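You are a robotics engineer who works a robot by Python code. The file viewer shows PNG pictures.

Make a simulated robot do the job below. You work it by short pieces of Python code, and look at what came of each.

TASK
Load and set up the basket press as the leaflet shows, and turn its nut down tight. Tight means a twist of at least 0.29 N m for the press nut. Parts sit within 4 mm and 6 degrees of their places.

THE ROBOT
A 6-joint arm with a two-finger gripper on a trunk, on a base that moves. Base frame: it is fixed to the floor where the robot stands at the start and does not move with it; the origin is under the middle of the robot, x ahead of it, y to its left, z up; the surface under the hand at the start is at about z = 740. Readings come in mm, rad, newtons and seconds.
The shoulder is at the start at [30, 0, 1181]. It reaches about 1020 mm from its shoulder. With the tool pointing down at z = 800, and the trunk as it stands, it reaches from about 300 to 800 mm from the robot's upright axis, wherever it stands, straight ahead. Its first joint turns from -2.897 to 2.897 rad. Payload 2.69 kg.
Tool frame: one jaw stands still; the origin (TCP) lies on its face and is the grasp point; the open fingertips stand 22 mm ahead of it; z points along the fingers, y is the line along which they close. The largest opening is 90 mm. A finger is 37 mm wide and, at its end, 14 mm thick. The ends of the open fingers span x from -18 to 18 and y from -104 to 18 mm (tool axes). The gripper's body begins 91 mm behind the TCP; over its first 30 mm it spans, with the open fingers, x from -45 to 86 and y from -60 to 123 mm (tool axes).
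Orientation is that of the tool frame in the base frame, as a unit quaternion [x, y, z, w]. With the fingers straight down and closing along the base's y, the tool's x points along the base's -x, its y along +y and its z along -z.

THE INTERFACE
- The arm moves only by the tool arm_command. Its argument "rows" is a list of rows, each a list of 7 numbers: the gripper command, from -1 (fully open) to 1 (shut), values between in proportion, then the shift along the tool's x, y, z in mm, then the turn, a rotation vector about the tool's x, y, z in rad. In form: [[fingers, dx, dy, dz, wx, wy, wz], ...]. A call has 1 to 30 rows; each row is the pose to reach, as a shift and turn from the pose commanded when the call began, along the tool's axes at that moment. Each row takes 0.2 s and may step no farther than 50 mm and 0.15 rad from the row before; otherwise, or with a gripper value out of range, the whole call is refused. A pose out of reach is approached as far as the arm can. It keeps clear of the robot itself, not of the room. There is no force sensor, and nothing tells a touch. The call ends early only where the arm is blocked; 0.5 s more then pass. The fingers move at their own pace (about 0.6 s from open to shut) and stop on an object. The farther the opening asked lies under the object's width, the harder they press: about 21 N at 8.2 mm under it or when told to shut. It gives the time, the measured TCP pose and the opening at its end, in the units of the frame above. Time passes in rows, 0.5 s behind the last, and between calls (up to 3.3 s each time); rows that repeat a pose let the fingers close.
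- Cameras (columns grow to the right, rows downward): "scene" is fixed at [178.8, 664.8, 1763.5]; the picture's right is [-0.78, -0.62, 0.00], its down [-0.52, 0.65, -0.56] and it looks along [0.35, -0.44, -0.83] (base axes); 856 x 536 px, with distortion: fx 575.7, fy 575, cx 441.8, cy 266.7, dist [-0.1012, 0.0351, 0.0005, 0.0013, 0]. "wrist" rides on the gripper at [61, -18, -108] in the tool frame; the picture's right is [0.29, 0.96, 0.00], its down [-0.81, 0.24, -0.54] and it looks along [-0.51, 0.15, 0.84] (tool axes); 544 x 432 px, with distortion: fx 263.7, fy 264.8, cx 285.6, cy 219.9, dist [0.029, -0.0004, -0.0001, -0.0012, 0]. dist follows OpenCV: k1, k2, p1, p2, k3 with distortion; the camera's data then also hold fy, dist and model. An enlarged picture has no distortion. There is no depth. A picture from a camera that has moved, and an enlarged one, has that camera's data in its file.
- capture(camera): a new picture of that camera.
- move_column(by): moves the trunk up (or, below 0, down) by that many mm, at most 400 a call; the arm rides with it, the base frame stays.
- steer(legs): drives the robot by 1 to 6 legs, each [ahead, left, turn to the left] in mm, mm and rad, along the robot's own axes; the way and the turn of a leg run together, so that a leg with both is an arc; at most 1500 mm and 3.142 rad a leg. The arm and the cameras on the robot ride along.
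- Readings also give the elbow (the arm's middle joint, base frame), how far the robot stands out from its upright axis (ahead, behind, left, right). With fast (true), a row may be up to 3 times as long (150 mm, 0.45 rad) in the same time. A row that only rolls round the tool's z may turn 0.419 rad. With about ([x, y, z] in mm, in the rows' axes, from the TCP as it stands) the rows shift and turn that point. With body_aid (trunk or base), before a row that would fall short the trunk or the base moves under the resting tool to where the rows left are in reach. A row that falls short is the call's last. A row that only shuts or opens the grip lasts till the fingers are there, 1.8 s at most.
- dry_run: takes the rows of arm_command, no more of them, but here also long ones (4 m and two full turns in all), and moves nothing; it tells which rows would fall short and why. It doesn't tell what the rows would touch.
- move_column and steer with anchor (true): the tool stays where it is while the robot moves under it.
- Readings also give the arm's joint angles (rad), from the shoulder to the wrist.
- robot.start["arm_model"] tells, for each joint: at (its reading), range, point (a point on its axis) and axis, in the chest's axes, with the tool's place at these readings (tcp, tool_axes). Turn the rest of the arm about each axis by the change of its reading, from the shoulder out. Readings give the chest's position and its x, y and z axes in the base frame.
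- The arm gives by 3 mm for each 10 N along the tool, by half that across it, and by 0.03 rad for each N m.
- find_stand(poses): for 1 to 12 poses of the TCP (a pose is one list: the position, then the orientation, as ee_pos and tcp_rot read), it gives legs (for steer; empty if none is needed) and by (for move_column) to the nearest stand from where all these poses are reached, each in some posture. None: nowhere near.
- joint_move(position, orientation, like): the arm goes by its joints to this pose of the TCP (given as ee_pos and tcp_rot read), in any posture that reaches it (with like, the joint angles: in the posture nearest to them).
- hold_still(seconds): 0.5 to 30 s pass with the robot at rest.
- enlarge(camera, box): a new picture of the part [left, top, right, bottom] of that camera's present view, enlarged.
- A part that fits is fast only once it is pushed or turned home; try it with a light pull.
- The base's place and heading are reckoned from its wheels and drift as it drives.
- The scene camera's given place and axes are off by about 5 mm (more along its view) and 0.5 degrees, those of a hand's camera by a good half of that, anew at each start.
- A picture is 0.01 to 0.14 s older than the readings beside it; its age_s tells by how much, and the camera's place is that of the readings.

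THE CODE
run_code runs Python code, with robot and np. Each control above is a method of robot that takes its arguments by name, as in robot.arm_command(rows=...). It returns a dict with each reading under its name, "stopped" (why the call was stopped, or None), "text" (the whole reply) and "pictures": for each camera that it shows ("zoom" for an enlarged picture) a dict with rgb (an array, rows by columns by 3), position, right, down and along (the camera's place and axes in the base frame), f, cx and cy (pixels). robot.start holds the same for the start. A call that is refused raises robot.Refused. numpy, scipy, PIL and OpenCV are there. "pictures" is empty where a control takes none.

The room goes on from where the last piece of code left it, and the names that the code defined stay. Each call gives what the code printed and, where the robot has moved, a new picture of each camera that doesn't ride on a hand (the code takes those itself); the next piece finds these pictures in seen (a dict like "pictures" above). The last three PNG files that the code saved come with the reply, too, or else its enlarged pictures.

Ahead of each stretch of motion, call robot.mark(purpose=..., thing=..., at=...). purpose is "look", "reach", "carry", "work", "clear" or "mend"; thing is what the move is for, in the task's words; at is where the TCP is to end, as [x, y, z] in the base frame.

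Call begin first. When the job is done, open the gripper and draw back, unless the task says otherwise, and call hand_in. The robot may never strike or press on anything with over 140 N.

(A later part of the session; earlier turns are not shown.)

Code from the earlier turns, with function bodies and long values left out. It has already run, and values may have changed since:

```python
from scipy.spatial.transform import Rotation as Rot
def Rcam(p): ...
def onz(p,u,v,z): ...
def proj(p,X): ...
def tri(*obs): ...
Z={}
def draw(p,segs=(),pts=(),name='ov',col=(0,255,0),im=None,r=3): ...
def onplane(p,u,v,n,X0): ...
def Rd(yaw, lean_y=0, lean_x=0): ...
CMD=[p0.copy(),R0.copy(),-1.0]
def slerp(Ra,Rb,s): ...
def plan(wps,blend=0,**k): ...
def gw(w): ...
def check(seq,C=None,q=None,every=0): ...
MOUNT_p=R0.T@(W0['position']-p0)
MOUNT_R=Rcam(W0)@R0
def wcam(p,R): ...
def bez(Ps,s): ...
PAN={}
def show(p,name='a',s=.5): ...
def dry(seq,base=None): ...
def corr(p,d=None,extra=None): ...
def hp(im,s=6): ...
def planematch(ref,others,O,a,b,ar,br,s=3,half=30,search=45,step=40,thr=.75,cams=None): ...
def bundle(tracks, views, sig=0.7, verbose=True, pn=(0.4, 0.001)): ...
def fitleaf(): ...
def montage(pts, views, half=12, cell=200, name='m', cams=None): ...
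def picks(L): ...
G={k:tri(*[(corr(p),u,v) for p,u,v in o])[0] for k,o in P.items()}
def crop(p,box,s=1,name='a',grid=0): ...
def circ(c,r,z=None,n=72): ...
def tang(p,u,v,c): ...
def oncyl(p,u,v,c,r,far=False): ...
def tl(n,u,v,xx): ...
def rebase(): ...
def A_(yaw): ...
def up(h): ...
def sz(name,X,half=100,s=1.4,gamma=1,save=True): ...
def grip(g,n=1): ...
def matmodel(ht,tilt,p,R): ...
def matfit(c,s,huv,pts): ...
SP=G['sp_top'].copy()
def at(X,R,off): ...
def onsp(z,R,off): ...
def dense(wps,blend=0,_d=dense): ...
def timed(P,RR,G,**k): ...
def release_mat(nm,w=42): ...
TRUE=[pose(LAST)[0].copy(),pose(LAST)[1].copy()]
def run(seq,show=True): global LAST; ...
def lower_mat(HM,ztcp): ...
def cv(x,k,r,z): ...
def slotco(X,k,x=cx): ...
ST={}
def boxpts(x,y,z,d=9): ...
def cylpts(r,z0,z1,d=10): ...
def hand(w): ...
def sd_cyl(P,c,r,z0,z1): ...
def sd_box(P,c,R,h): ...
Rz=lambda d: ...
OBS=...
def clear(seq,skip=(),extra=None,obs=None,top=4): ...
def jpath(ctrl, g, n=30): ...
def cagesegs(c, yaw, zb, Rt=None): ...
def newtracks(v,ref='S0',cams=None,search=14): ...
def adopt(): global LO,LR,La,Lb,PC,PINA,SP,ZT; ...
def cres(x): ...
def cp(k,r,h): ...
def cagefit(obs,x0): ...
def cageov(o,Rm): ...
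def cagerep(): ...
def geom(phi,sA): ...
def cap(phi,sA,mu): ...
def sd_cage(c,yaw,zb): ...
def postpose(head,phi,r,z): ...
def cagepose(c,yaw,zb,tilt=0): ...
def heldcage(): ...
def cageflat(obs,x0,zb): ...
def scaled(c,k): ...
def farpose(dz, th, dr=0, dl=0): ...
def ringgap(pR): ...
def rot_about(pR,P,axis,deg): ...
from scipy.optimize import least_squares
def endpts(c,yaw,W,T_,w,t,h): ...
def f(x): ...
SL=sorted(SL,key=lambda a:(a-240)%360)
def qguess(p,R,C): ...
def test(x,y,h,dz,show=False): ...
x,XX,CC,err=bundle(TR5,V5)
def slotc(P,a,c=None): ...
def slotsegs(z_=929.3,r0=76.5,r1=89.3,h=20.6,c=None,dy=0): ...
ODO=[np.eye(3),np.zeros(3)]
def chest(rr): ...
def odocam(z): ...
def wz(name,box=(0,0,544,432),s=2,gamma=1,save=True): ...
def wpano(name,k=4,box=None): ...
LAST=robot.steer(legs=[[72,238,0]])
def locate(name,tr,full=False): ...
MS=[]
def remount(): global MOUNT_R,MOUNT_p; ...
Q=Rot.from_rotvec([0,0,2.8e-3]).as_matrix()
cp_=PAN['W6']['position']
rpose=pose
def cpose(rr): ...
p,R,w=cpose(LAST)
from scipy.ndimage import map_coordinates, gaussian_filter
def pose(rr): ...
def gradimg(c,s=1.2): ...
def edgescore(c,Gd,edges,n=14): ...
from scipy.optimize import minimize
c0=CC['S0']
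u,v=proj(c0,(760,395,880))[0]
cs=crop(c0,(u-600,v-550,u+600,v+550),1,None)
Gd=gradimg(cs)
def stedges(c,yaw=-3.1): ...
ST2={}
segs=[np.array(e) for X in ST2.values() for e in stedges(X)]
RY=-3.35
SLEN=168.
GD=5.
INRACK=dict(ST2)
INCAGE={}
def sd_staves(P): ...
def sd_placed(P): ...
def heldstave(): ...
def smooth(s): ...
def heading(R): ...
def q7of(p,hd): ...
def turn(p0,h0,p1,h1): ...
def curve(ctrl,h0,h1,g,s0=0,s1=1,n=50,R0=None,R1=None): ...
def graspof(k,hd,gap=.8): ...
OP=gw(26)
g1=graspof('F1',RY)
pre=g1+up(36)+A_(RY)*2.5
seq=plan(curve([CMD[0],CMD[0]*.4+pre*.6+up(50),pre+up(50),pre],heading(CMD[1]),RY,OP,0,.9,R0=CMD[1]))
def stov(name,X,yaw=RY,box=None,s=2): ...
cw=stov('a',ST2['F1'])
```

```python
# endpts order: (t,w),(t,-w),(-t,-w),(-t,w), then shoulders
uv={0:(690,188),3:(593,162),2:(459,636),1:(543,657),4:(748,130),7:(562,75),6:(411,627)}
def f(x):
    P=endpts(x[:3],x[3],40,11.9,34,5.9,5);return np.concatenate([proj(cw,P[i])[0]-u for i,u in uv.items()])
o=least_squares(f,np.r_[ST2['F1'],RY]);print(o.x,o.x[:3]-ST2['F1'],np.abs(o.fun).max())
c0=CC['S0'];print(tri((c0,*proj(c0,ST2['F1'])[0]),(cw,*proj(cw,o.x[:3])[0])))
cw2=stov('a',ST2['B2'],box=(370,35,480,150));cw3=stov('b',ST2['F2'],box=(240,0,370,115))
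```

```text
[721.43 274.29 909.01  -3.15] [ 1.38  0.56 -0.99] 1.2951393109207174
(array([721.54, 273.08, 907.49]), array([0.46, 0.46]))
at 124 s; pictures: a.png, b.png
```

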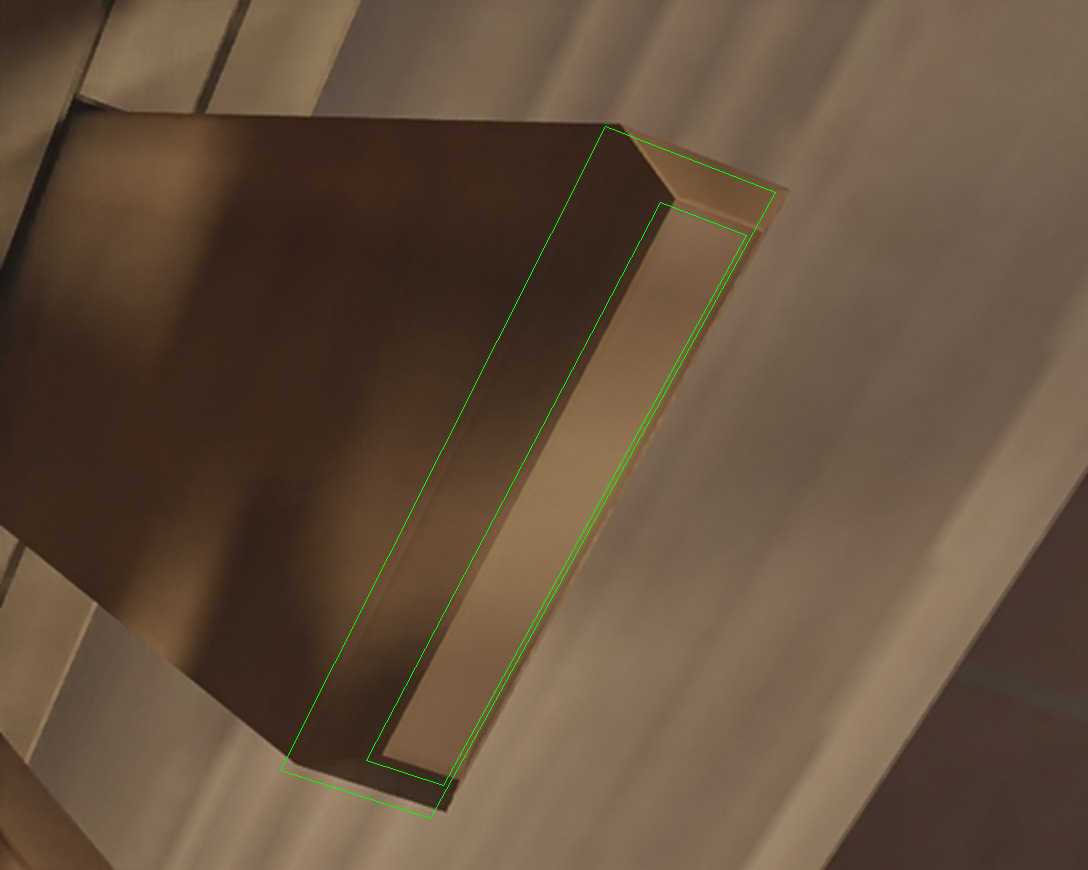

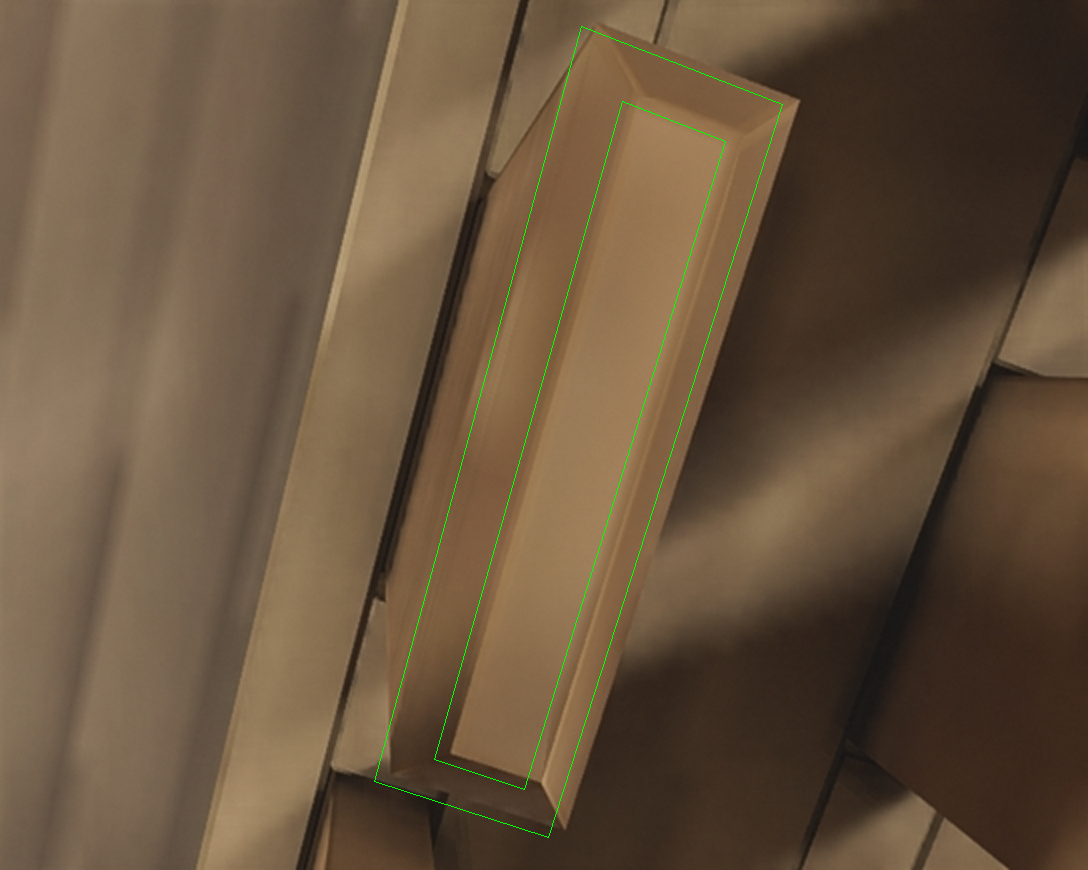

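```python
for k in ST2:ST2[k]=ST2[k]+[1.25,.4,-.8]
INRACK=dict(ST2)
rebase()
g1=graspof('F1',RY)
seq=plan([(g1+up(14)+A_(RY)*1,Rd(RY),OP),(g1,Rd(RY),OP)],vend=10,dslow=8)
seq+=[(g1,Rd(RY),1)]
check(seq);rr=run(seq)
wz('a')
```

```text
n 4 ik err 0.0000 max dq [0.   0.03 0.01 0.   0.03 0.  ] qmin [-0.06  0.87  1.5  -0.    0.73  1.68] qmax [-0.06  0.92  1.5  -0.    0.77  1.69] end [-0.06  0.92  1.5  -0.    0.73  1.68]
t 125.7 n 4 pos [728.96 273.53 905.46] err [ 0.88 -0.2   1.26] [ 4.  5. -1.] cum [1.38 1.01 0.7 ] [ 2.  3. -3.] grip 11.3 q [-0.05  0.91  1.5   0.01  0.73  1.68]
at 126 s; pictures: scene, a.png
```

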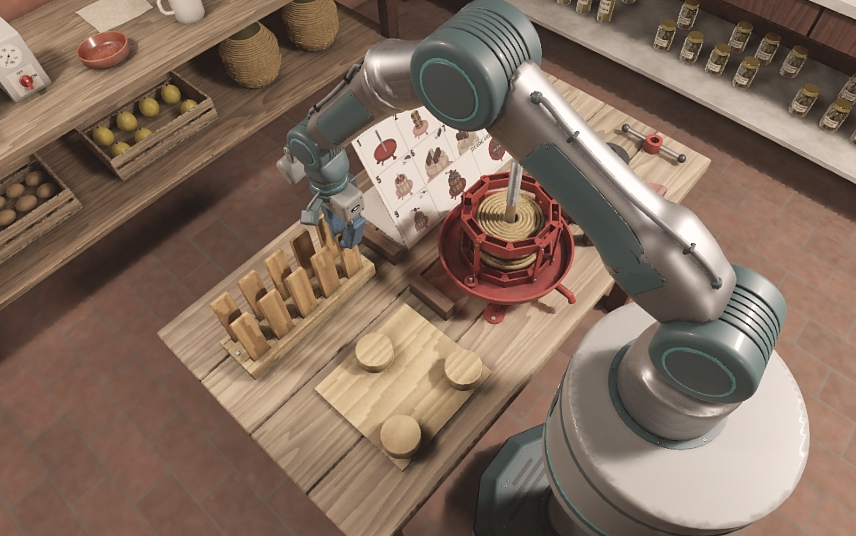

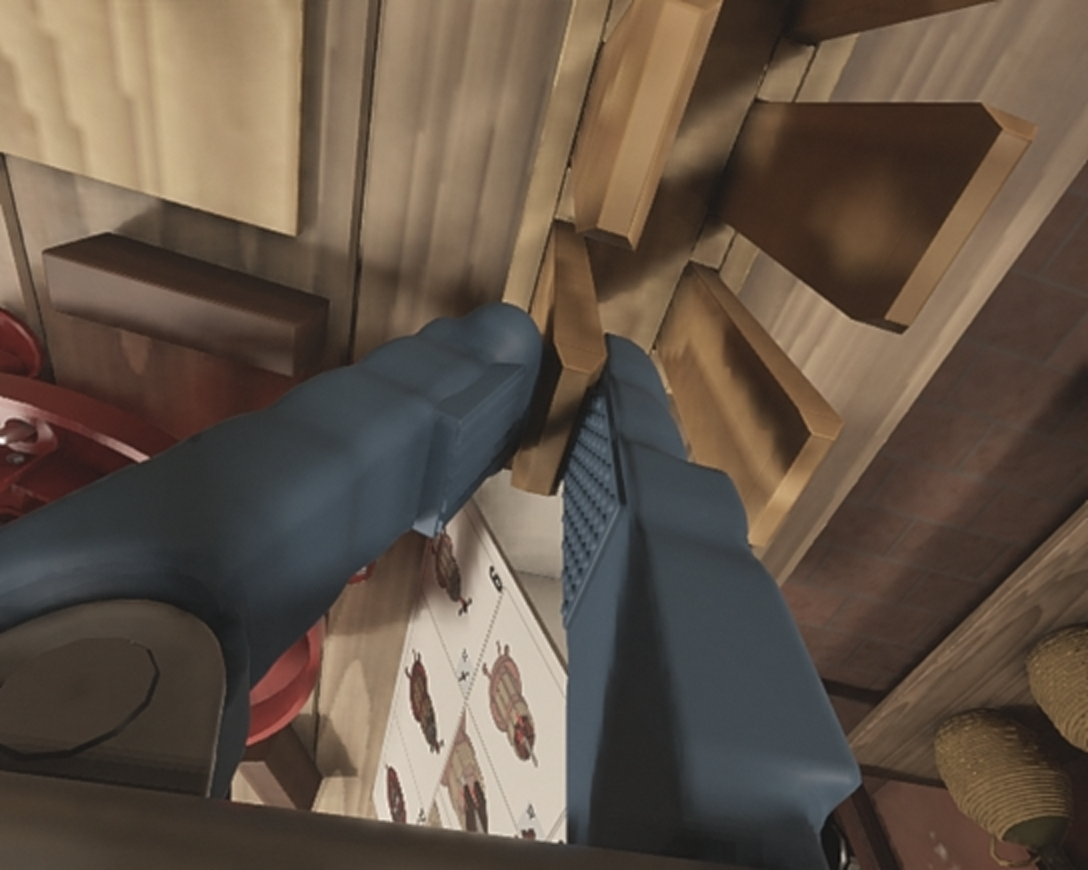

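```python
RS=82.6;CGC=SP[:2]+[-.2,-.2];ZR=929.4
def hoverof(a,gap=8):return np.r_[CGC,ZR+gap+SLEN-GD]+A_(a)*(RS+5.9)
def carrypath(k,a,hd,off=(0,0,0),off1=(0,0,0),gap=8):
    p0=CMD[0];h=hoverof(a,gap);p1=p0+up(44)
    c1=p1+up(130)+np.array(off1);c2=h*.75+p0*.25;c2[2]=h[2]+38;c2=c2+np.array(off)
    return [(p1,CMD[1],1)]+curve([p1,c1,c2,h+up(30)+np.array(off)*.35,h],hd,a,1,.08,.92)
SLEN=169.
del INRACK['F1']
a=SL[0]
wps=carrypath('F1',a,RY,off=(45,-55,0))
seq=plan(wps,vstart=16,dstart=25)
check(seq)
fine=[wps[i] for i in range(0,len(wps),2)]
clear(fine,extra=heldstave(),top=7)
print(np.array([s[0] for s in seq]).round(0))
print(dry(seq))
```

```text
n 20 ik err 0.0000 max dq [0.08 0.07 0.06 0.01 0.05 0.1 ] qmin [-0.06  0.27  1.5  -0.    0.74  1.68] qmax [0.65 0.9  2.03 0.   0.93 2.91] end [0.65 0.27 2.03 0.   0.84 2.86]
clearance [(('held', 'cage'), 7.8, 25), (('held', 'rack'), 10.2, 0), (('held', 'staves'), 22.1, 0), (('held', 'spindle'), 26.5, 16), (('fix', 'staves'), 29.5, 0), (('jaw', 'staves'), 30.1, 0), (('held', 'mats'), 37.0, 25)]
[[ 728.  274.  915.]
 [ 728.  274.  930.]
 [ 728.  273.  955.]
 [ 721.  261.  992.]
 [ 707.  237. 1022.]
 [ 694.  214. 1041.]
 [ 681.  193. 1055.]
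 [ 668.  173. 1066.]
 [ 656.  154. 1076.]
 [ 643.  135. 1084.]
 [ 631.  117. 1091.]
 [ 617.   99. 1098.]
 [ 604.   80. 1104.]
 [ 589.   61. 1109.]
 [ 572.   41. 1114.]
 [ 553.   20. 1118.]
 [ 529.   -4. 1121.]
 [ 496.  -29. 1119.]
 [ 472.  -37. 1109.]
 [ 465.  -33. 1101.]]
every row is in reach
at 126 s; pictures: scene
```

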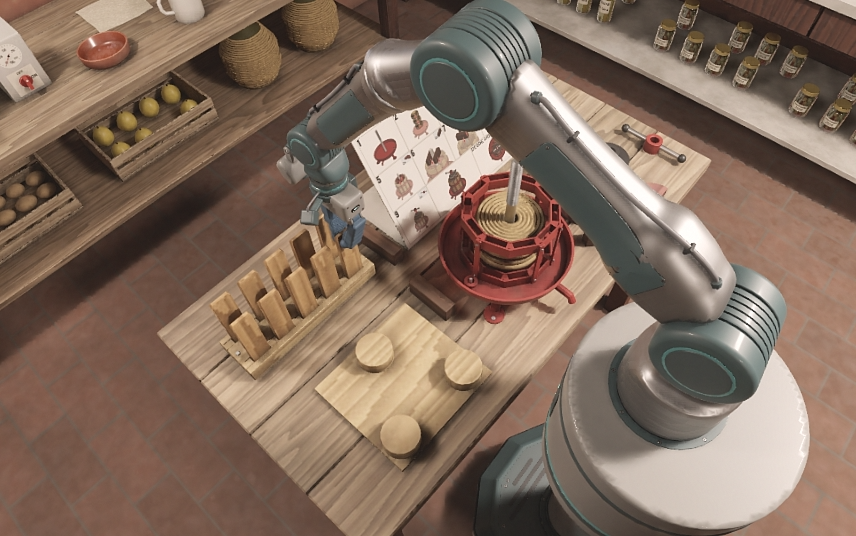

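```python
wps=carrypath('F1',a,RY,off=(45,-55,22))
seq=plan(wps,vstart=16,dstart=25)
clear(wps[::2],extra=heldstave(),top=4)
robot.mark(purpose='carry',thing='stave',at=list(hoverof(a)-up(136)))
rr=run(seq)
def hoverview(a,name='a',save=True):
    p,R=pose(LAST);X=p+R@np.array([14,-6,SLEN-GD]);c=corr({**cpose(LAST)[2],'cam':'wrist'});u,v=proj(c,X)[0]
    return wz(name,(u-42,v-34,u+42,v+34),2,gamma=.8,save=save)
cw=hoverview(a);wz('b')
p,R=pose(LAST);cs=sz('c',p-up(110),80,1.4,gamma=.8)
```

```text
clearance [(('held', 'cage'), 7.8, 25), (('held', 'rack'), 10.2, 0), (('held', 'staves'), 22.1, 0), (('held', 'spindle'), 26.5, 16)]
t 130.7 n 20 pos [ 465.04  -35.71 1101.26] err [-0.   -2.54 -0.14] [5. 2. 4.] cum [-0.59 -0.43 -0.75] [ 3. -0.  1.] grip 10.5 q [0.65 0.27 2.03 0.   0.84 2.86]
at 131 s; pictures: scene, a.png, b.png, c.png
```

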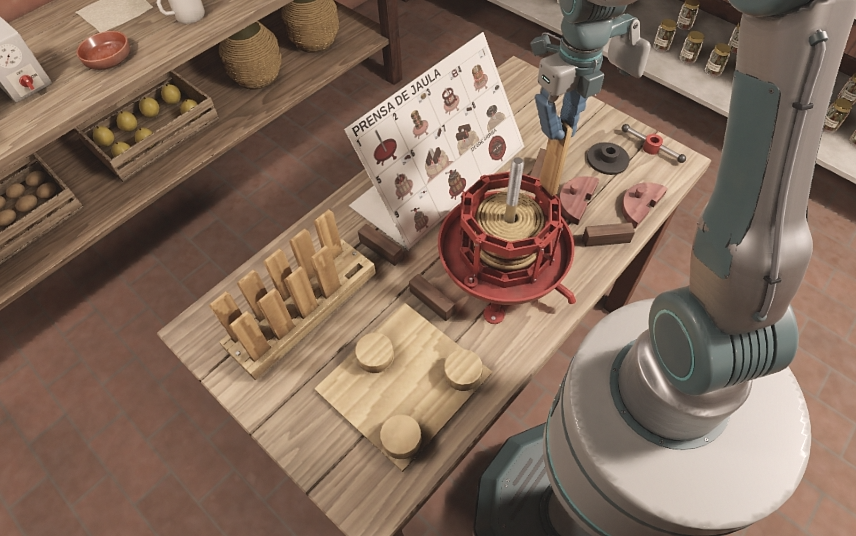

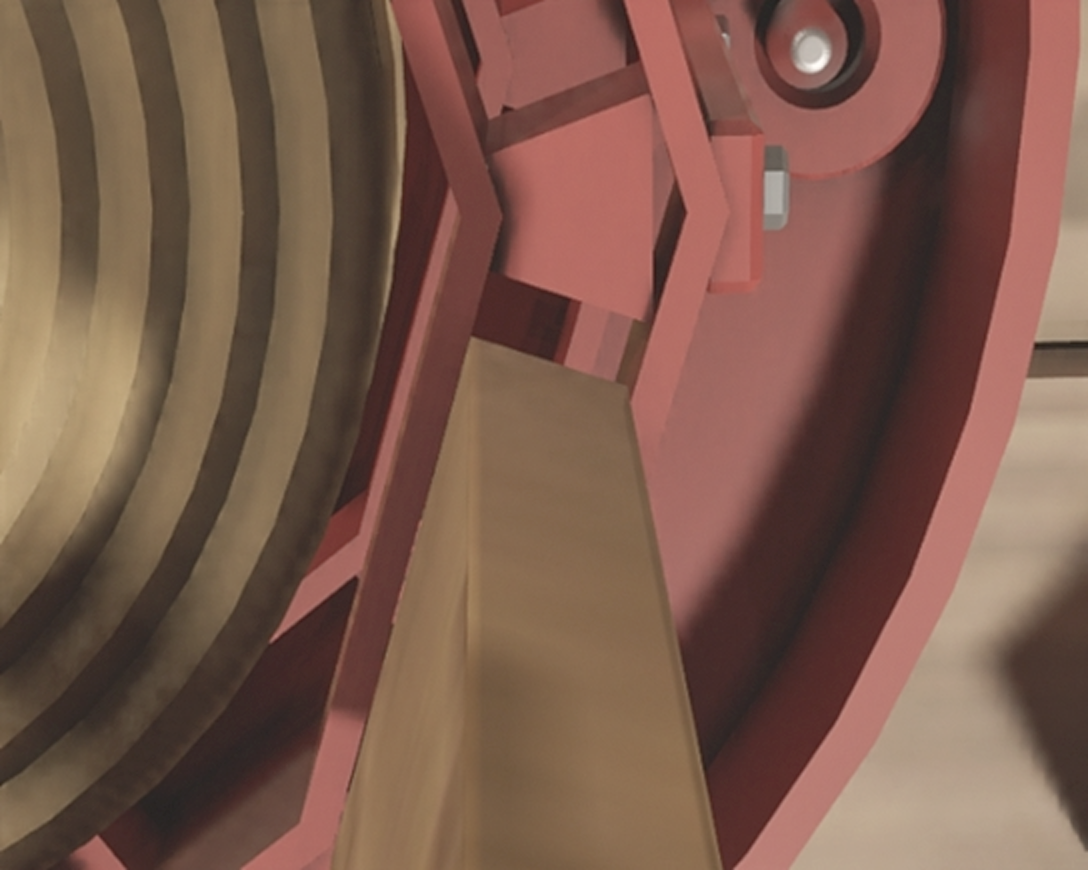

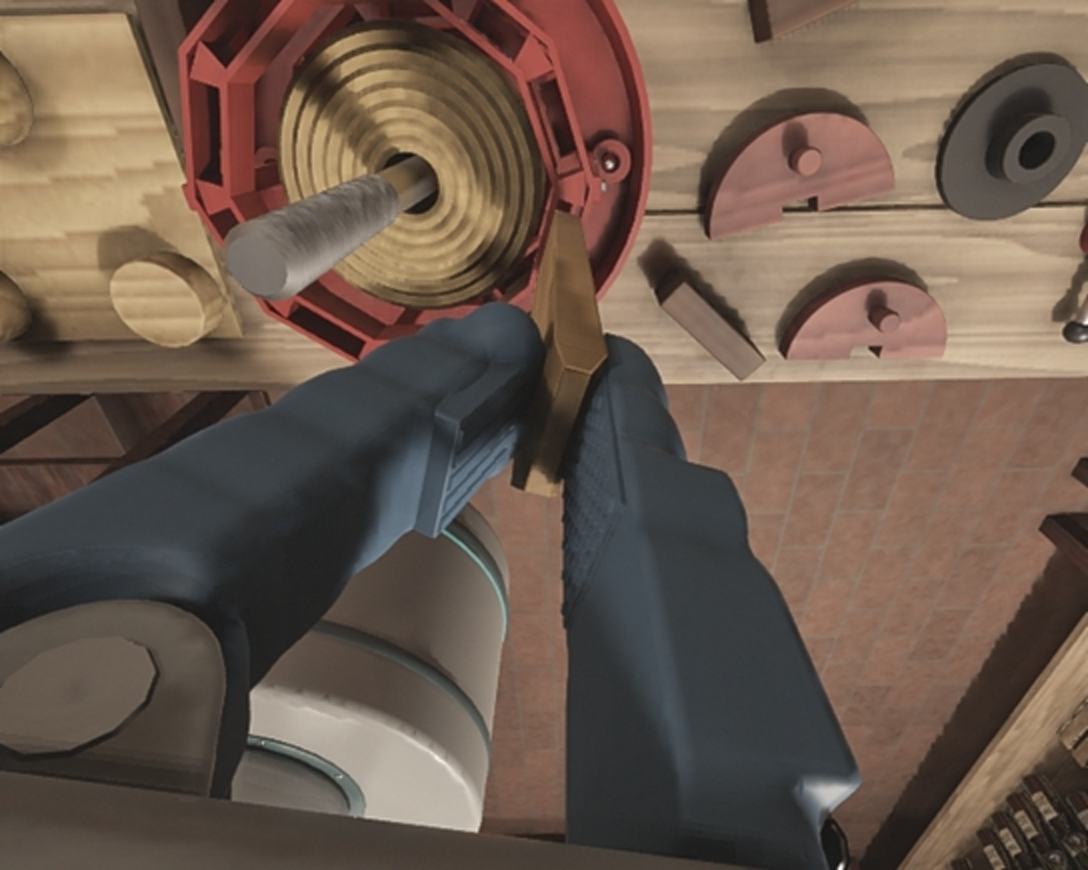

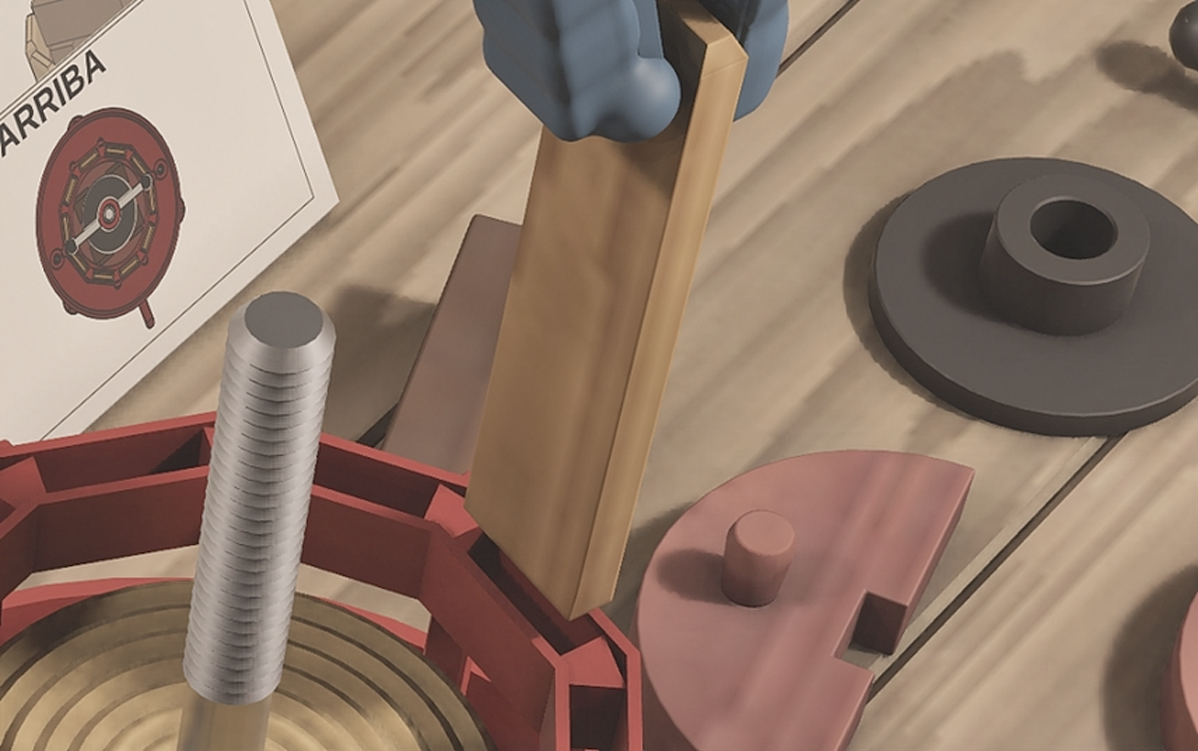

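```python
p,R=pose(LAST)
X,res=tri((cw,471,337),(cs,466,508));print('corner',X,res,'tool',R.T@(X-p))
zs=X[2]
print('end   ',[slotc(onz(cw,*uv,zs),a,CGC) for uv in[(471,337),(627,386)]],[slotc(onz(cs,*uv,zs),a,CGC) for uv in[(466,508),(570,620),(612,598)]])
print('slot  ',[slotc(onz(cw,*uv,ZR),a,CGC) for uv in[(492,270),(646,321)]],[slotc(onz(cs,*uv,ZR),a,CGC) for uv in[(466,553),(562,654),(603,636)]])
print('end in tool',[R.T@(onz(cw,*uv,zs)-p) for uv in[(471,337),(627,386)]])
print('top shoulder',[R.T@(onplane(cs,*uv,R[:,0],p-R[:,0]*20)-p) for uv in[(702,76),(748,56)]])
pp=wpano('W7',4,box=(60,0,544,215));show(pp,'a',.65)
```

```text
corner [486.89 -29.85 939.98] [0.69 0.69] tool [ 18.9  -12.7  161.25]
end    [array([ 76.9,  19.6, 940. ]), array([ 88.9,  19.7, 940. ])] [array([ 78.1,  18.8, 940. ]), array([ 78.4, -20.4, 940. ]), array([ 90.4, -20. , 940. ])]
slot   [array([ 77.4,  22.8, 929.4]), array([ 89.6,  22.8, 929.4])] [array([ 76.8,  14.6, 929.4]), array([ 77.7, -21.1, 929.4]), array([ 88.9, -21.6, 929.4])]
end in tool [array([ 19.33, -13.25, 161.26]), array([ 19.42,  -1.28, 161.21])]
top shoulder [array([-20.  ,  -9.97,   0.8 ]), array([-20.  ,   1.48,   1.  ])]
at 131 s; pictures: a.png
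```

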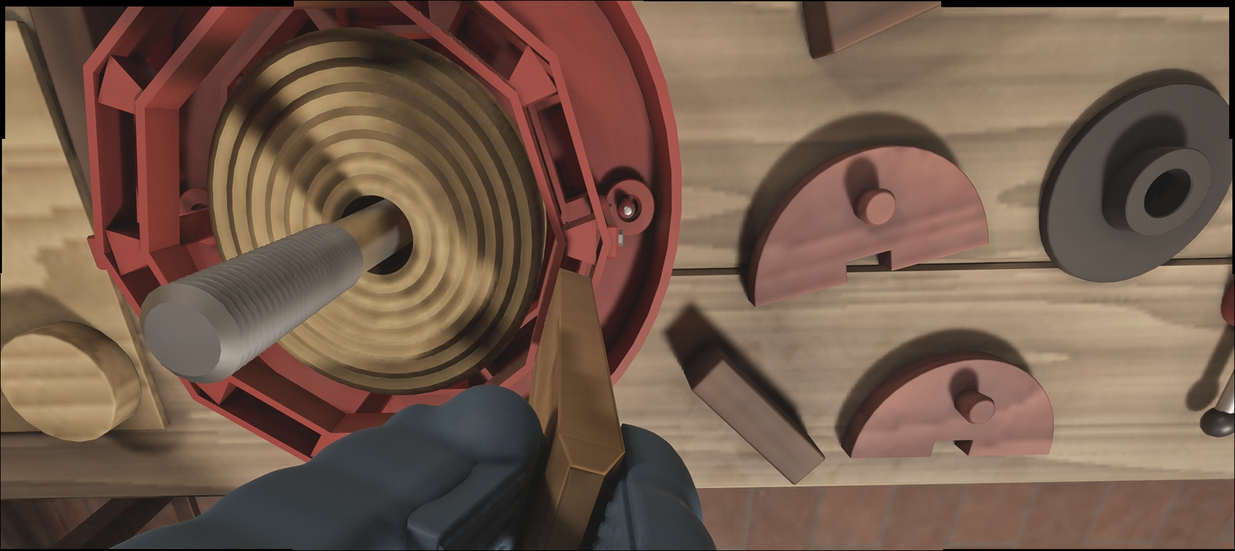

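```python
n7=newtracks('W7',search=16);c=corr(PAN['W7']);c0=CC['S0']
o7=np.array([np.r_[tri((c0,*o['S0']),(c,*o['W7']))[0],tri((c0,*o['S0']),(c,*o['W7']))[1][0]] for X,o,k in n7]);print(len(n7),np.percentile(o7[:,2],[5,25,50,75,95]))
g7=[t for t,r_ in zip(n7,o7) if t[2]=='T' and abs(r_[2]-np.median(o7[:,2]))<3]
x7,c7=locate('W7',g7);x7f,c7f=locate('W7',g7,True)
draw(c,slotsegs(ZR,76.2,89,20.5,CGC)+[circ(SP,8)],[G['pinR'],G['knob1']],name='a')
draw(c7f,slotsegs(ZR,76.2,89,20.5,CGC)+[circ(SP,8)],[G['pinR'],G['knob1']],name='b')
```

```text
56 [735.74 736.31 736.89 738.01 742.22]
shift [-1.35 -0.59  0.  ] rot mrad [-0.    0.   -1.59] med 0.87 n 52
shift [-1.11  0.68  0.46] rot mrad [-1.52  0.32 -1.47] med 0.52 n 52
at 131 s; pictures: a.png, b.png
```

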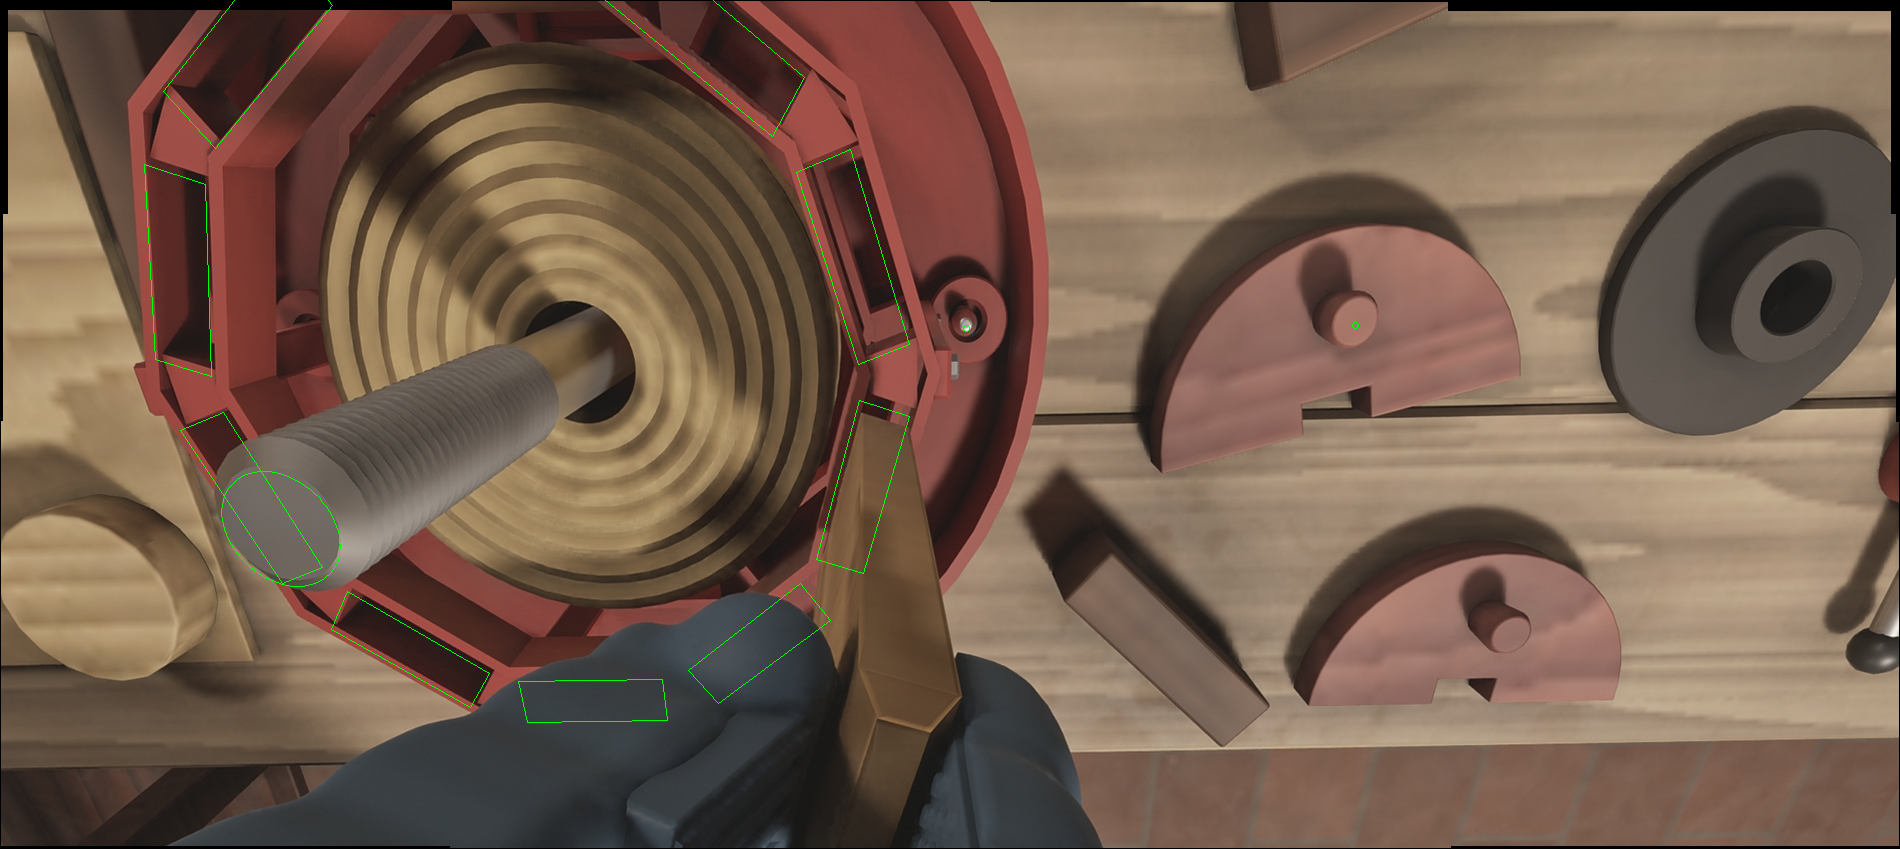

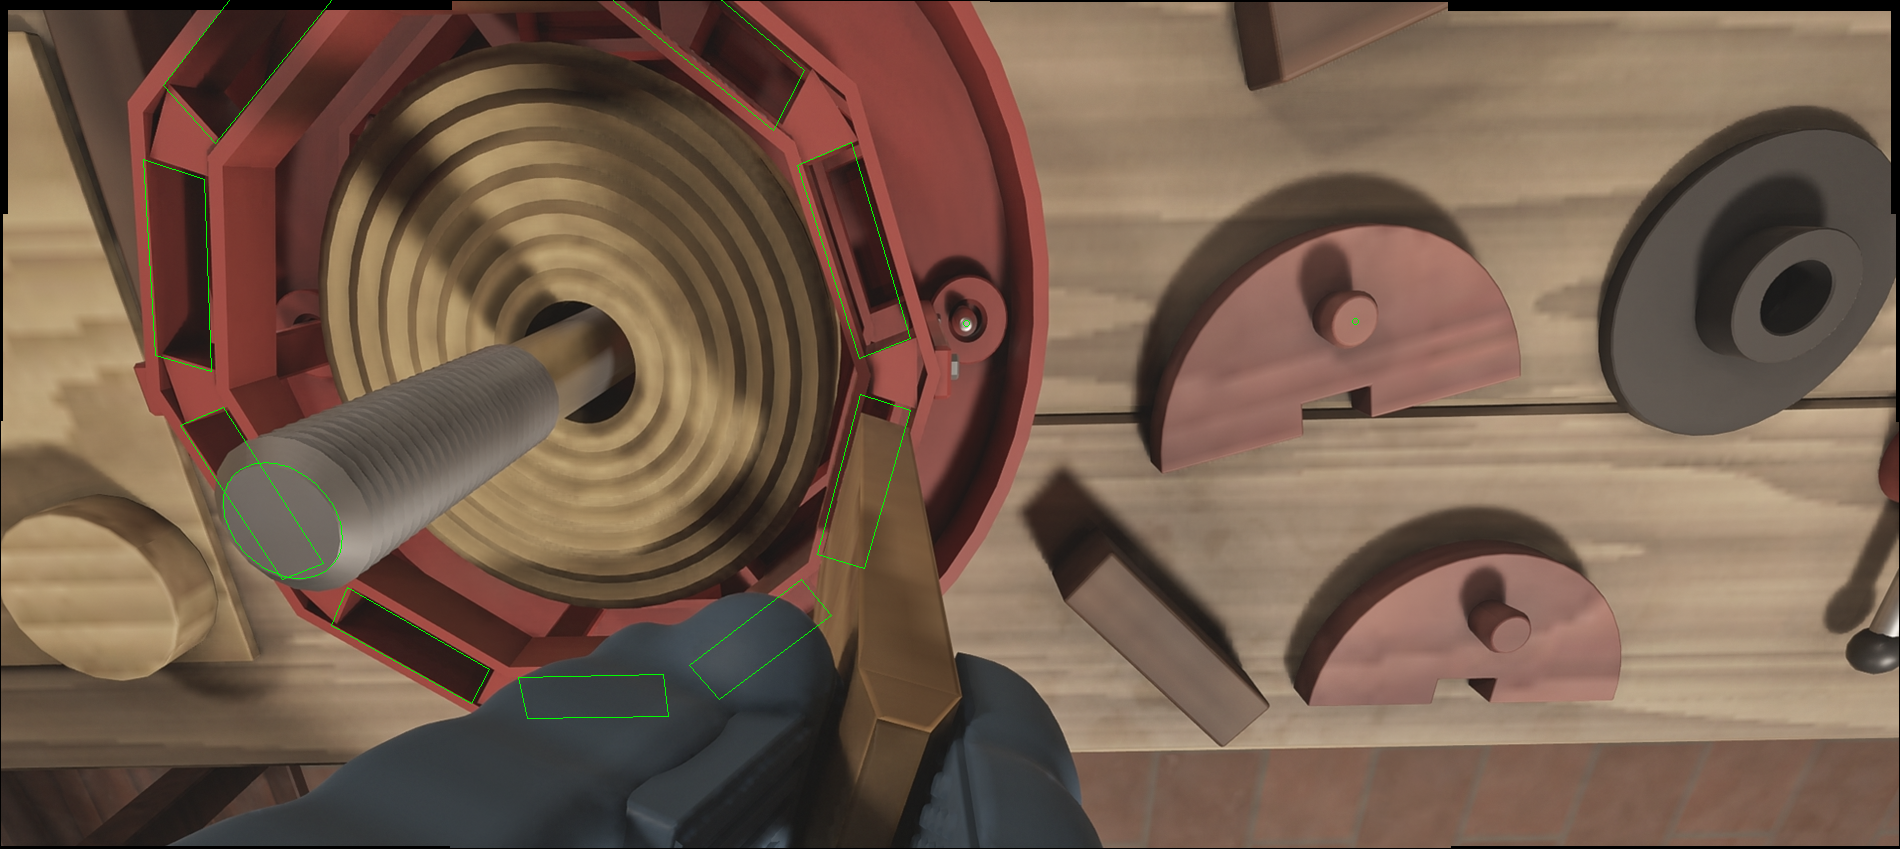

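```python
rebase();p,R=pose(LAST);ENDT=np.array([-.6,-7.2,165.]);R1=Rd(a)
E=p+R@ENDT+A_(a)*.5+A_(a+90)*2.0
pin_=lambda zb:np.r_[E[:2],zb]-R1@ENDT
seq=[(pin_(932),R1,1),(pin_(925),R1,1),(pin_(914),R1,1),(pin_(896),R1,1),(pin_(872),R1,1),(pin_(848),R1,1),(pin_(834),R1,1)]
check(seq);rr=run(seq);print(LAST['chest axes'])
cw=hoverview(a);wz('b');p,R=pose(LAST);cs=sz('c',p-up(80),80,1.4,gamma=.8)
```

```text
n 7 ik err 0.0000 max dq [0.01 0.05 0.02 0.01 0.06 0.01] qmin [ 0.64  0.28  2.03 -0.    0.59  2.87] qmax [ 0.64  0.46  2.1  -0.    0.83  2.87] end [ 0.64  0.46  2.1  -0.    0.59  2.87]
t 132.6 n 7 pos [ 467.04  -34.22 1000.6 ] err [0.7  1.85 1.6 ] [-3.  5.  1.] cum [0.12 1.75 0.85] [0. 5. 3.] grip 10.5 q [ 0.64  0.45  2.1  -0.01  0.59  2.88]
[[1.0, -0.0025, -0.002], [0.0025, 1.0, 0.0014], [0.002, -0.0014, 1.0]]
at 133 s; pictures: scene, a.png, b.png, c.png
```

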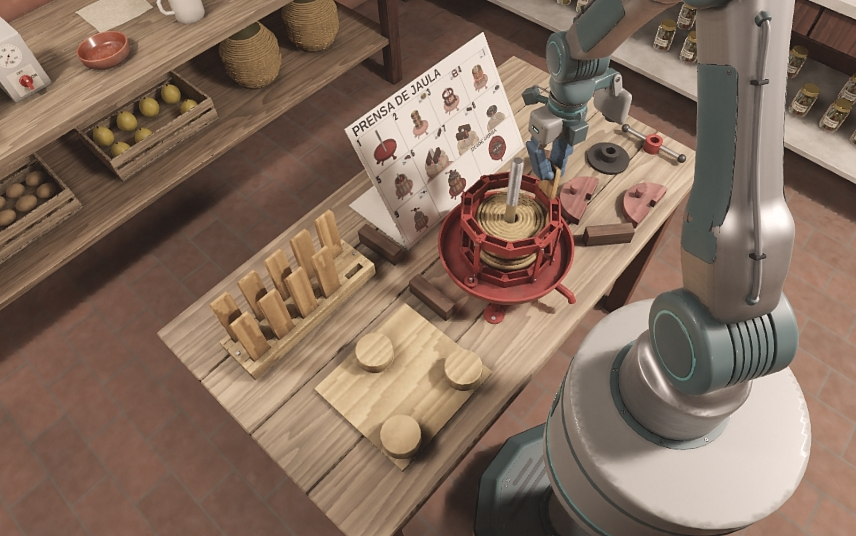

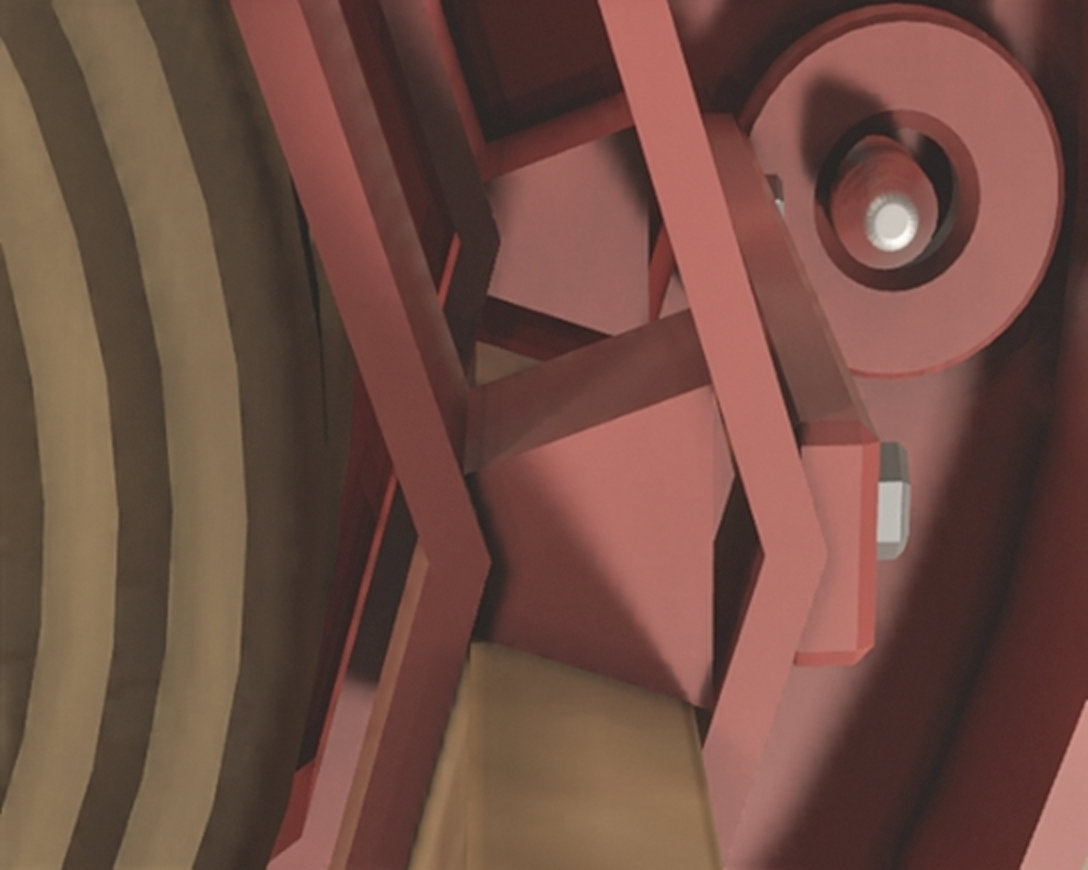

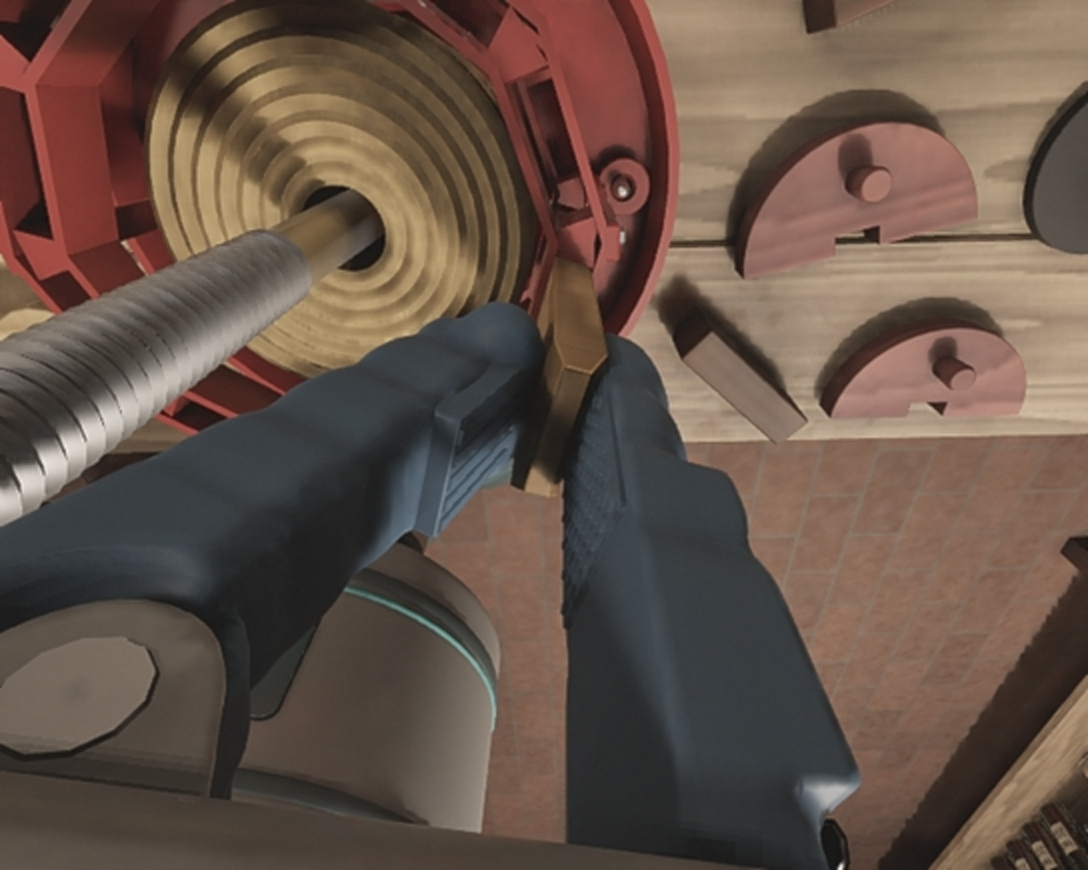

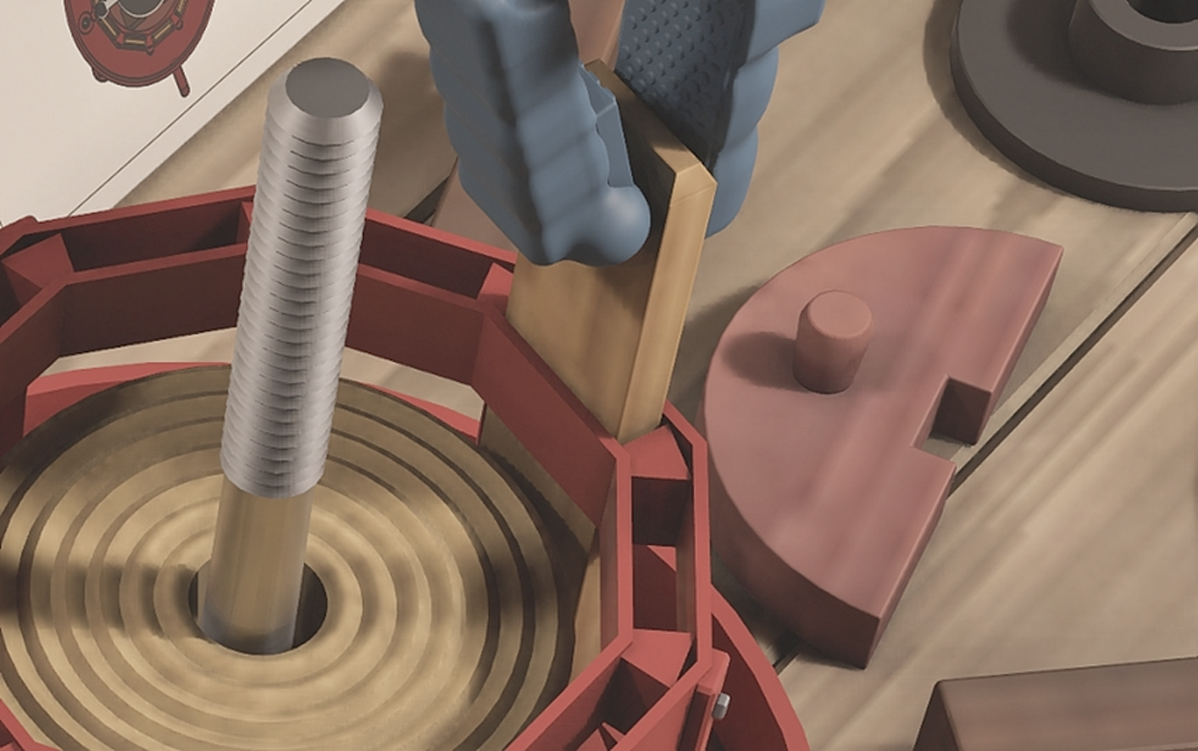

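```python
seq=[(pin_(z_),R1,1) for z_ in(827,820,810,803,801)]
clear(seq);rr=run(seq);print(LAST['chest axes'])
wz('b');p,R=pose(LAST);cs=sz('c',p-up(50),80,1.4,gamma=.8)
```

```text
clearance [(('jaw', 'cage'), 13.4, 4), (('fix', 'cage'), 14.4, 4), (('jaw', 'spindle'), 14.5, 2), (('palm', 'spindle'), 18.1, 3)]
t 134.0 n 5 pos [466.29 -35.32 967.17] err [-0.05  0.75  1.17] [-0.  3.  1.] cum [-0.62  0.76  0.41] [3. 3. 2.] grip 10.5 q [0.65 0.52 2.11 0.   0.51 2.87]
[[1.0, -0.0024, -0.0019], [0.0024, 1.0, 0.0011], [0.0019, -0.0011, 1.0]]
at 134 s; pictures: scene, b.png, c.png
```

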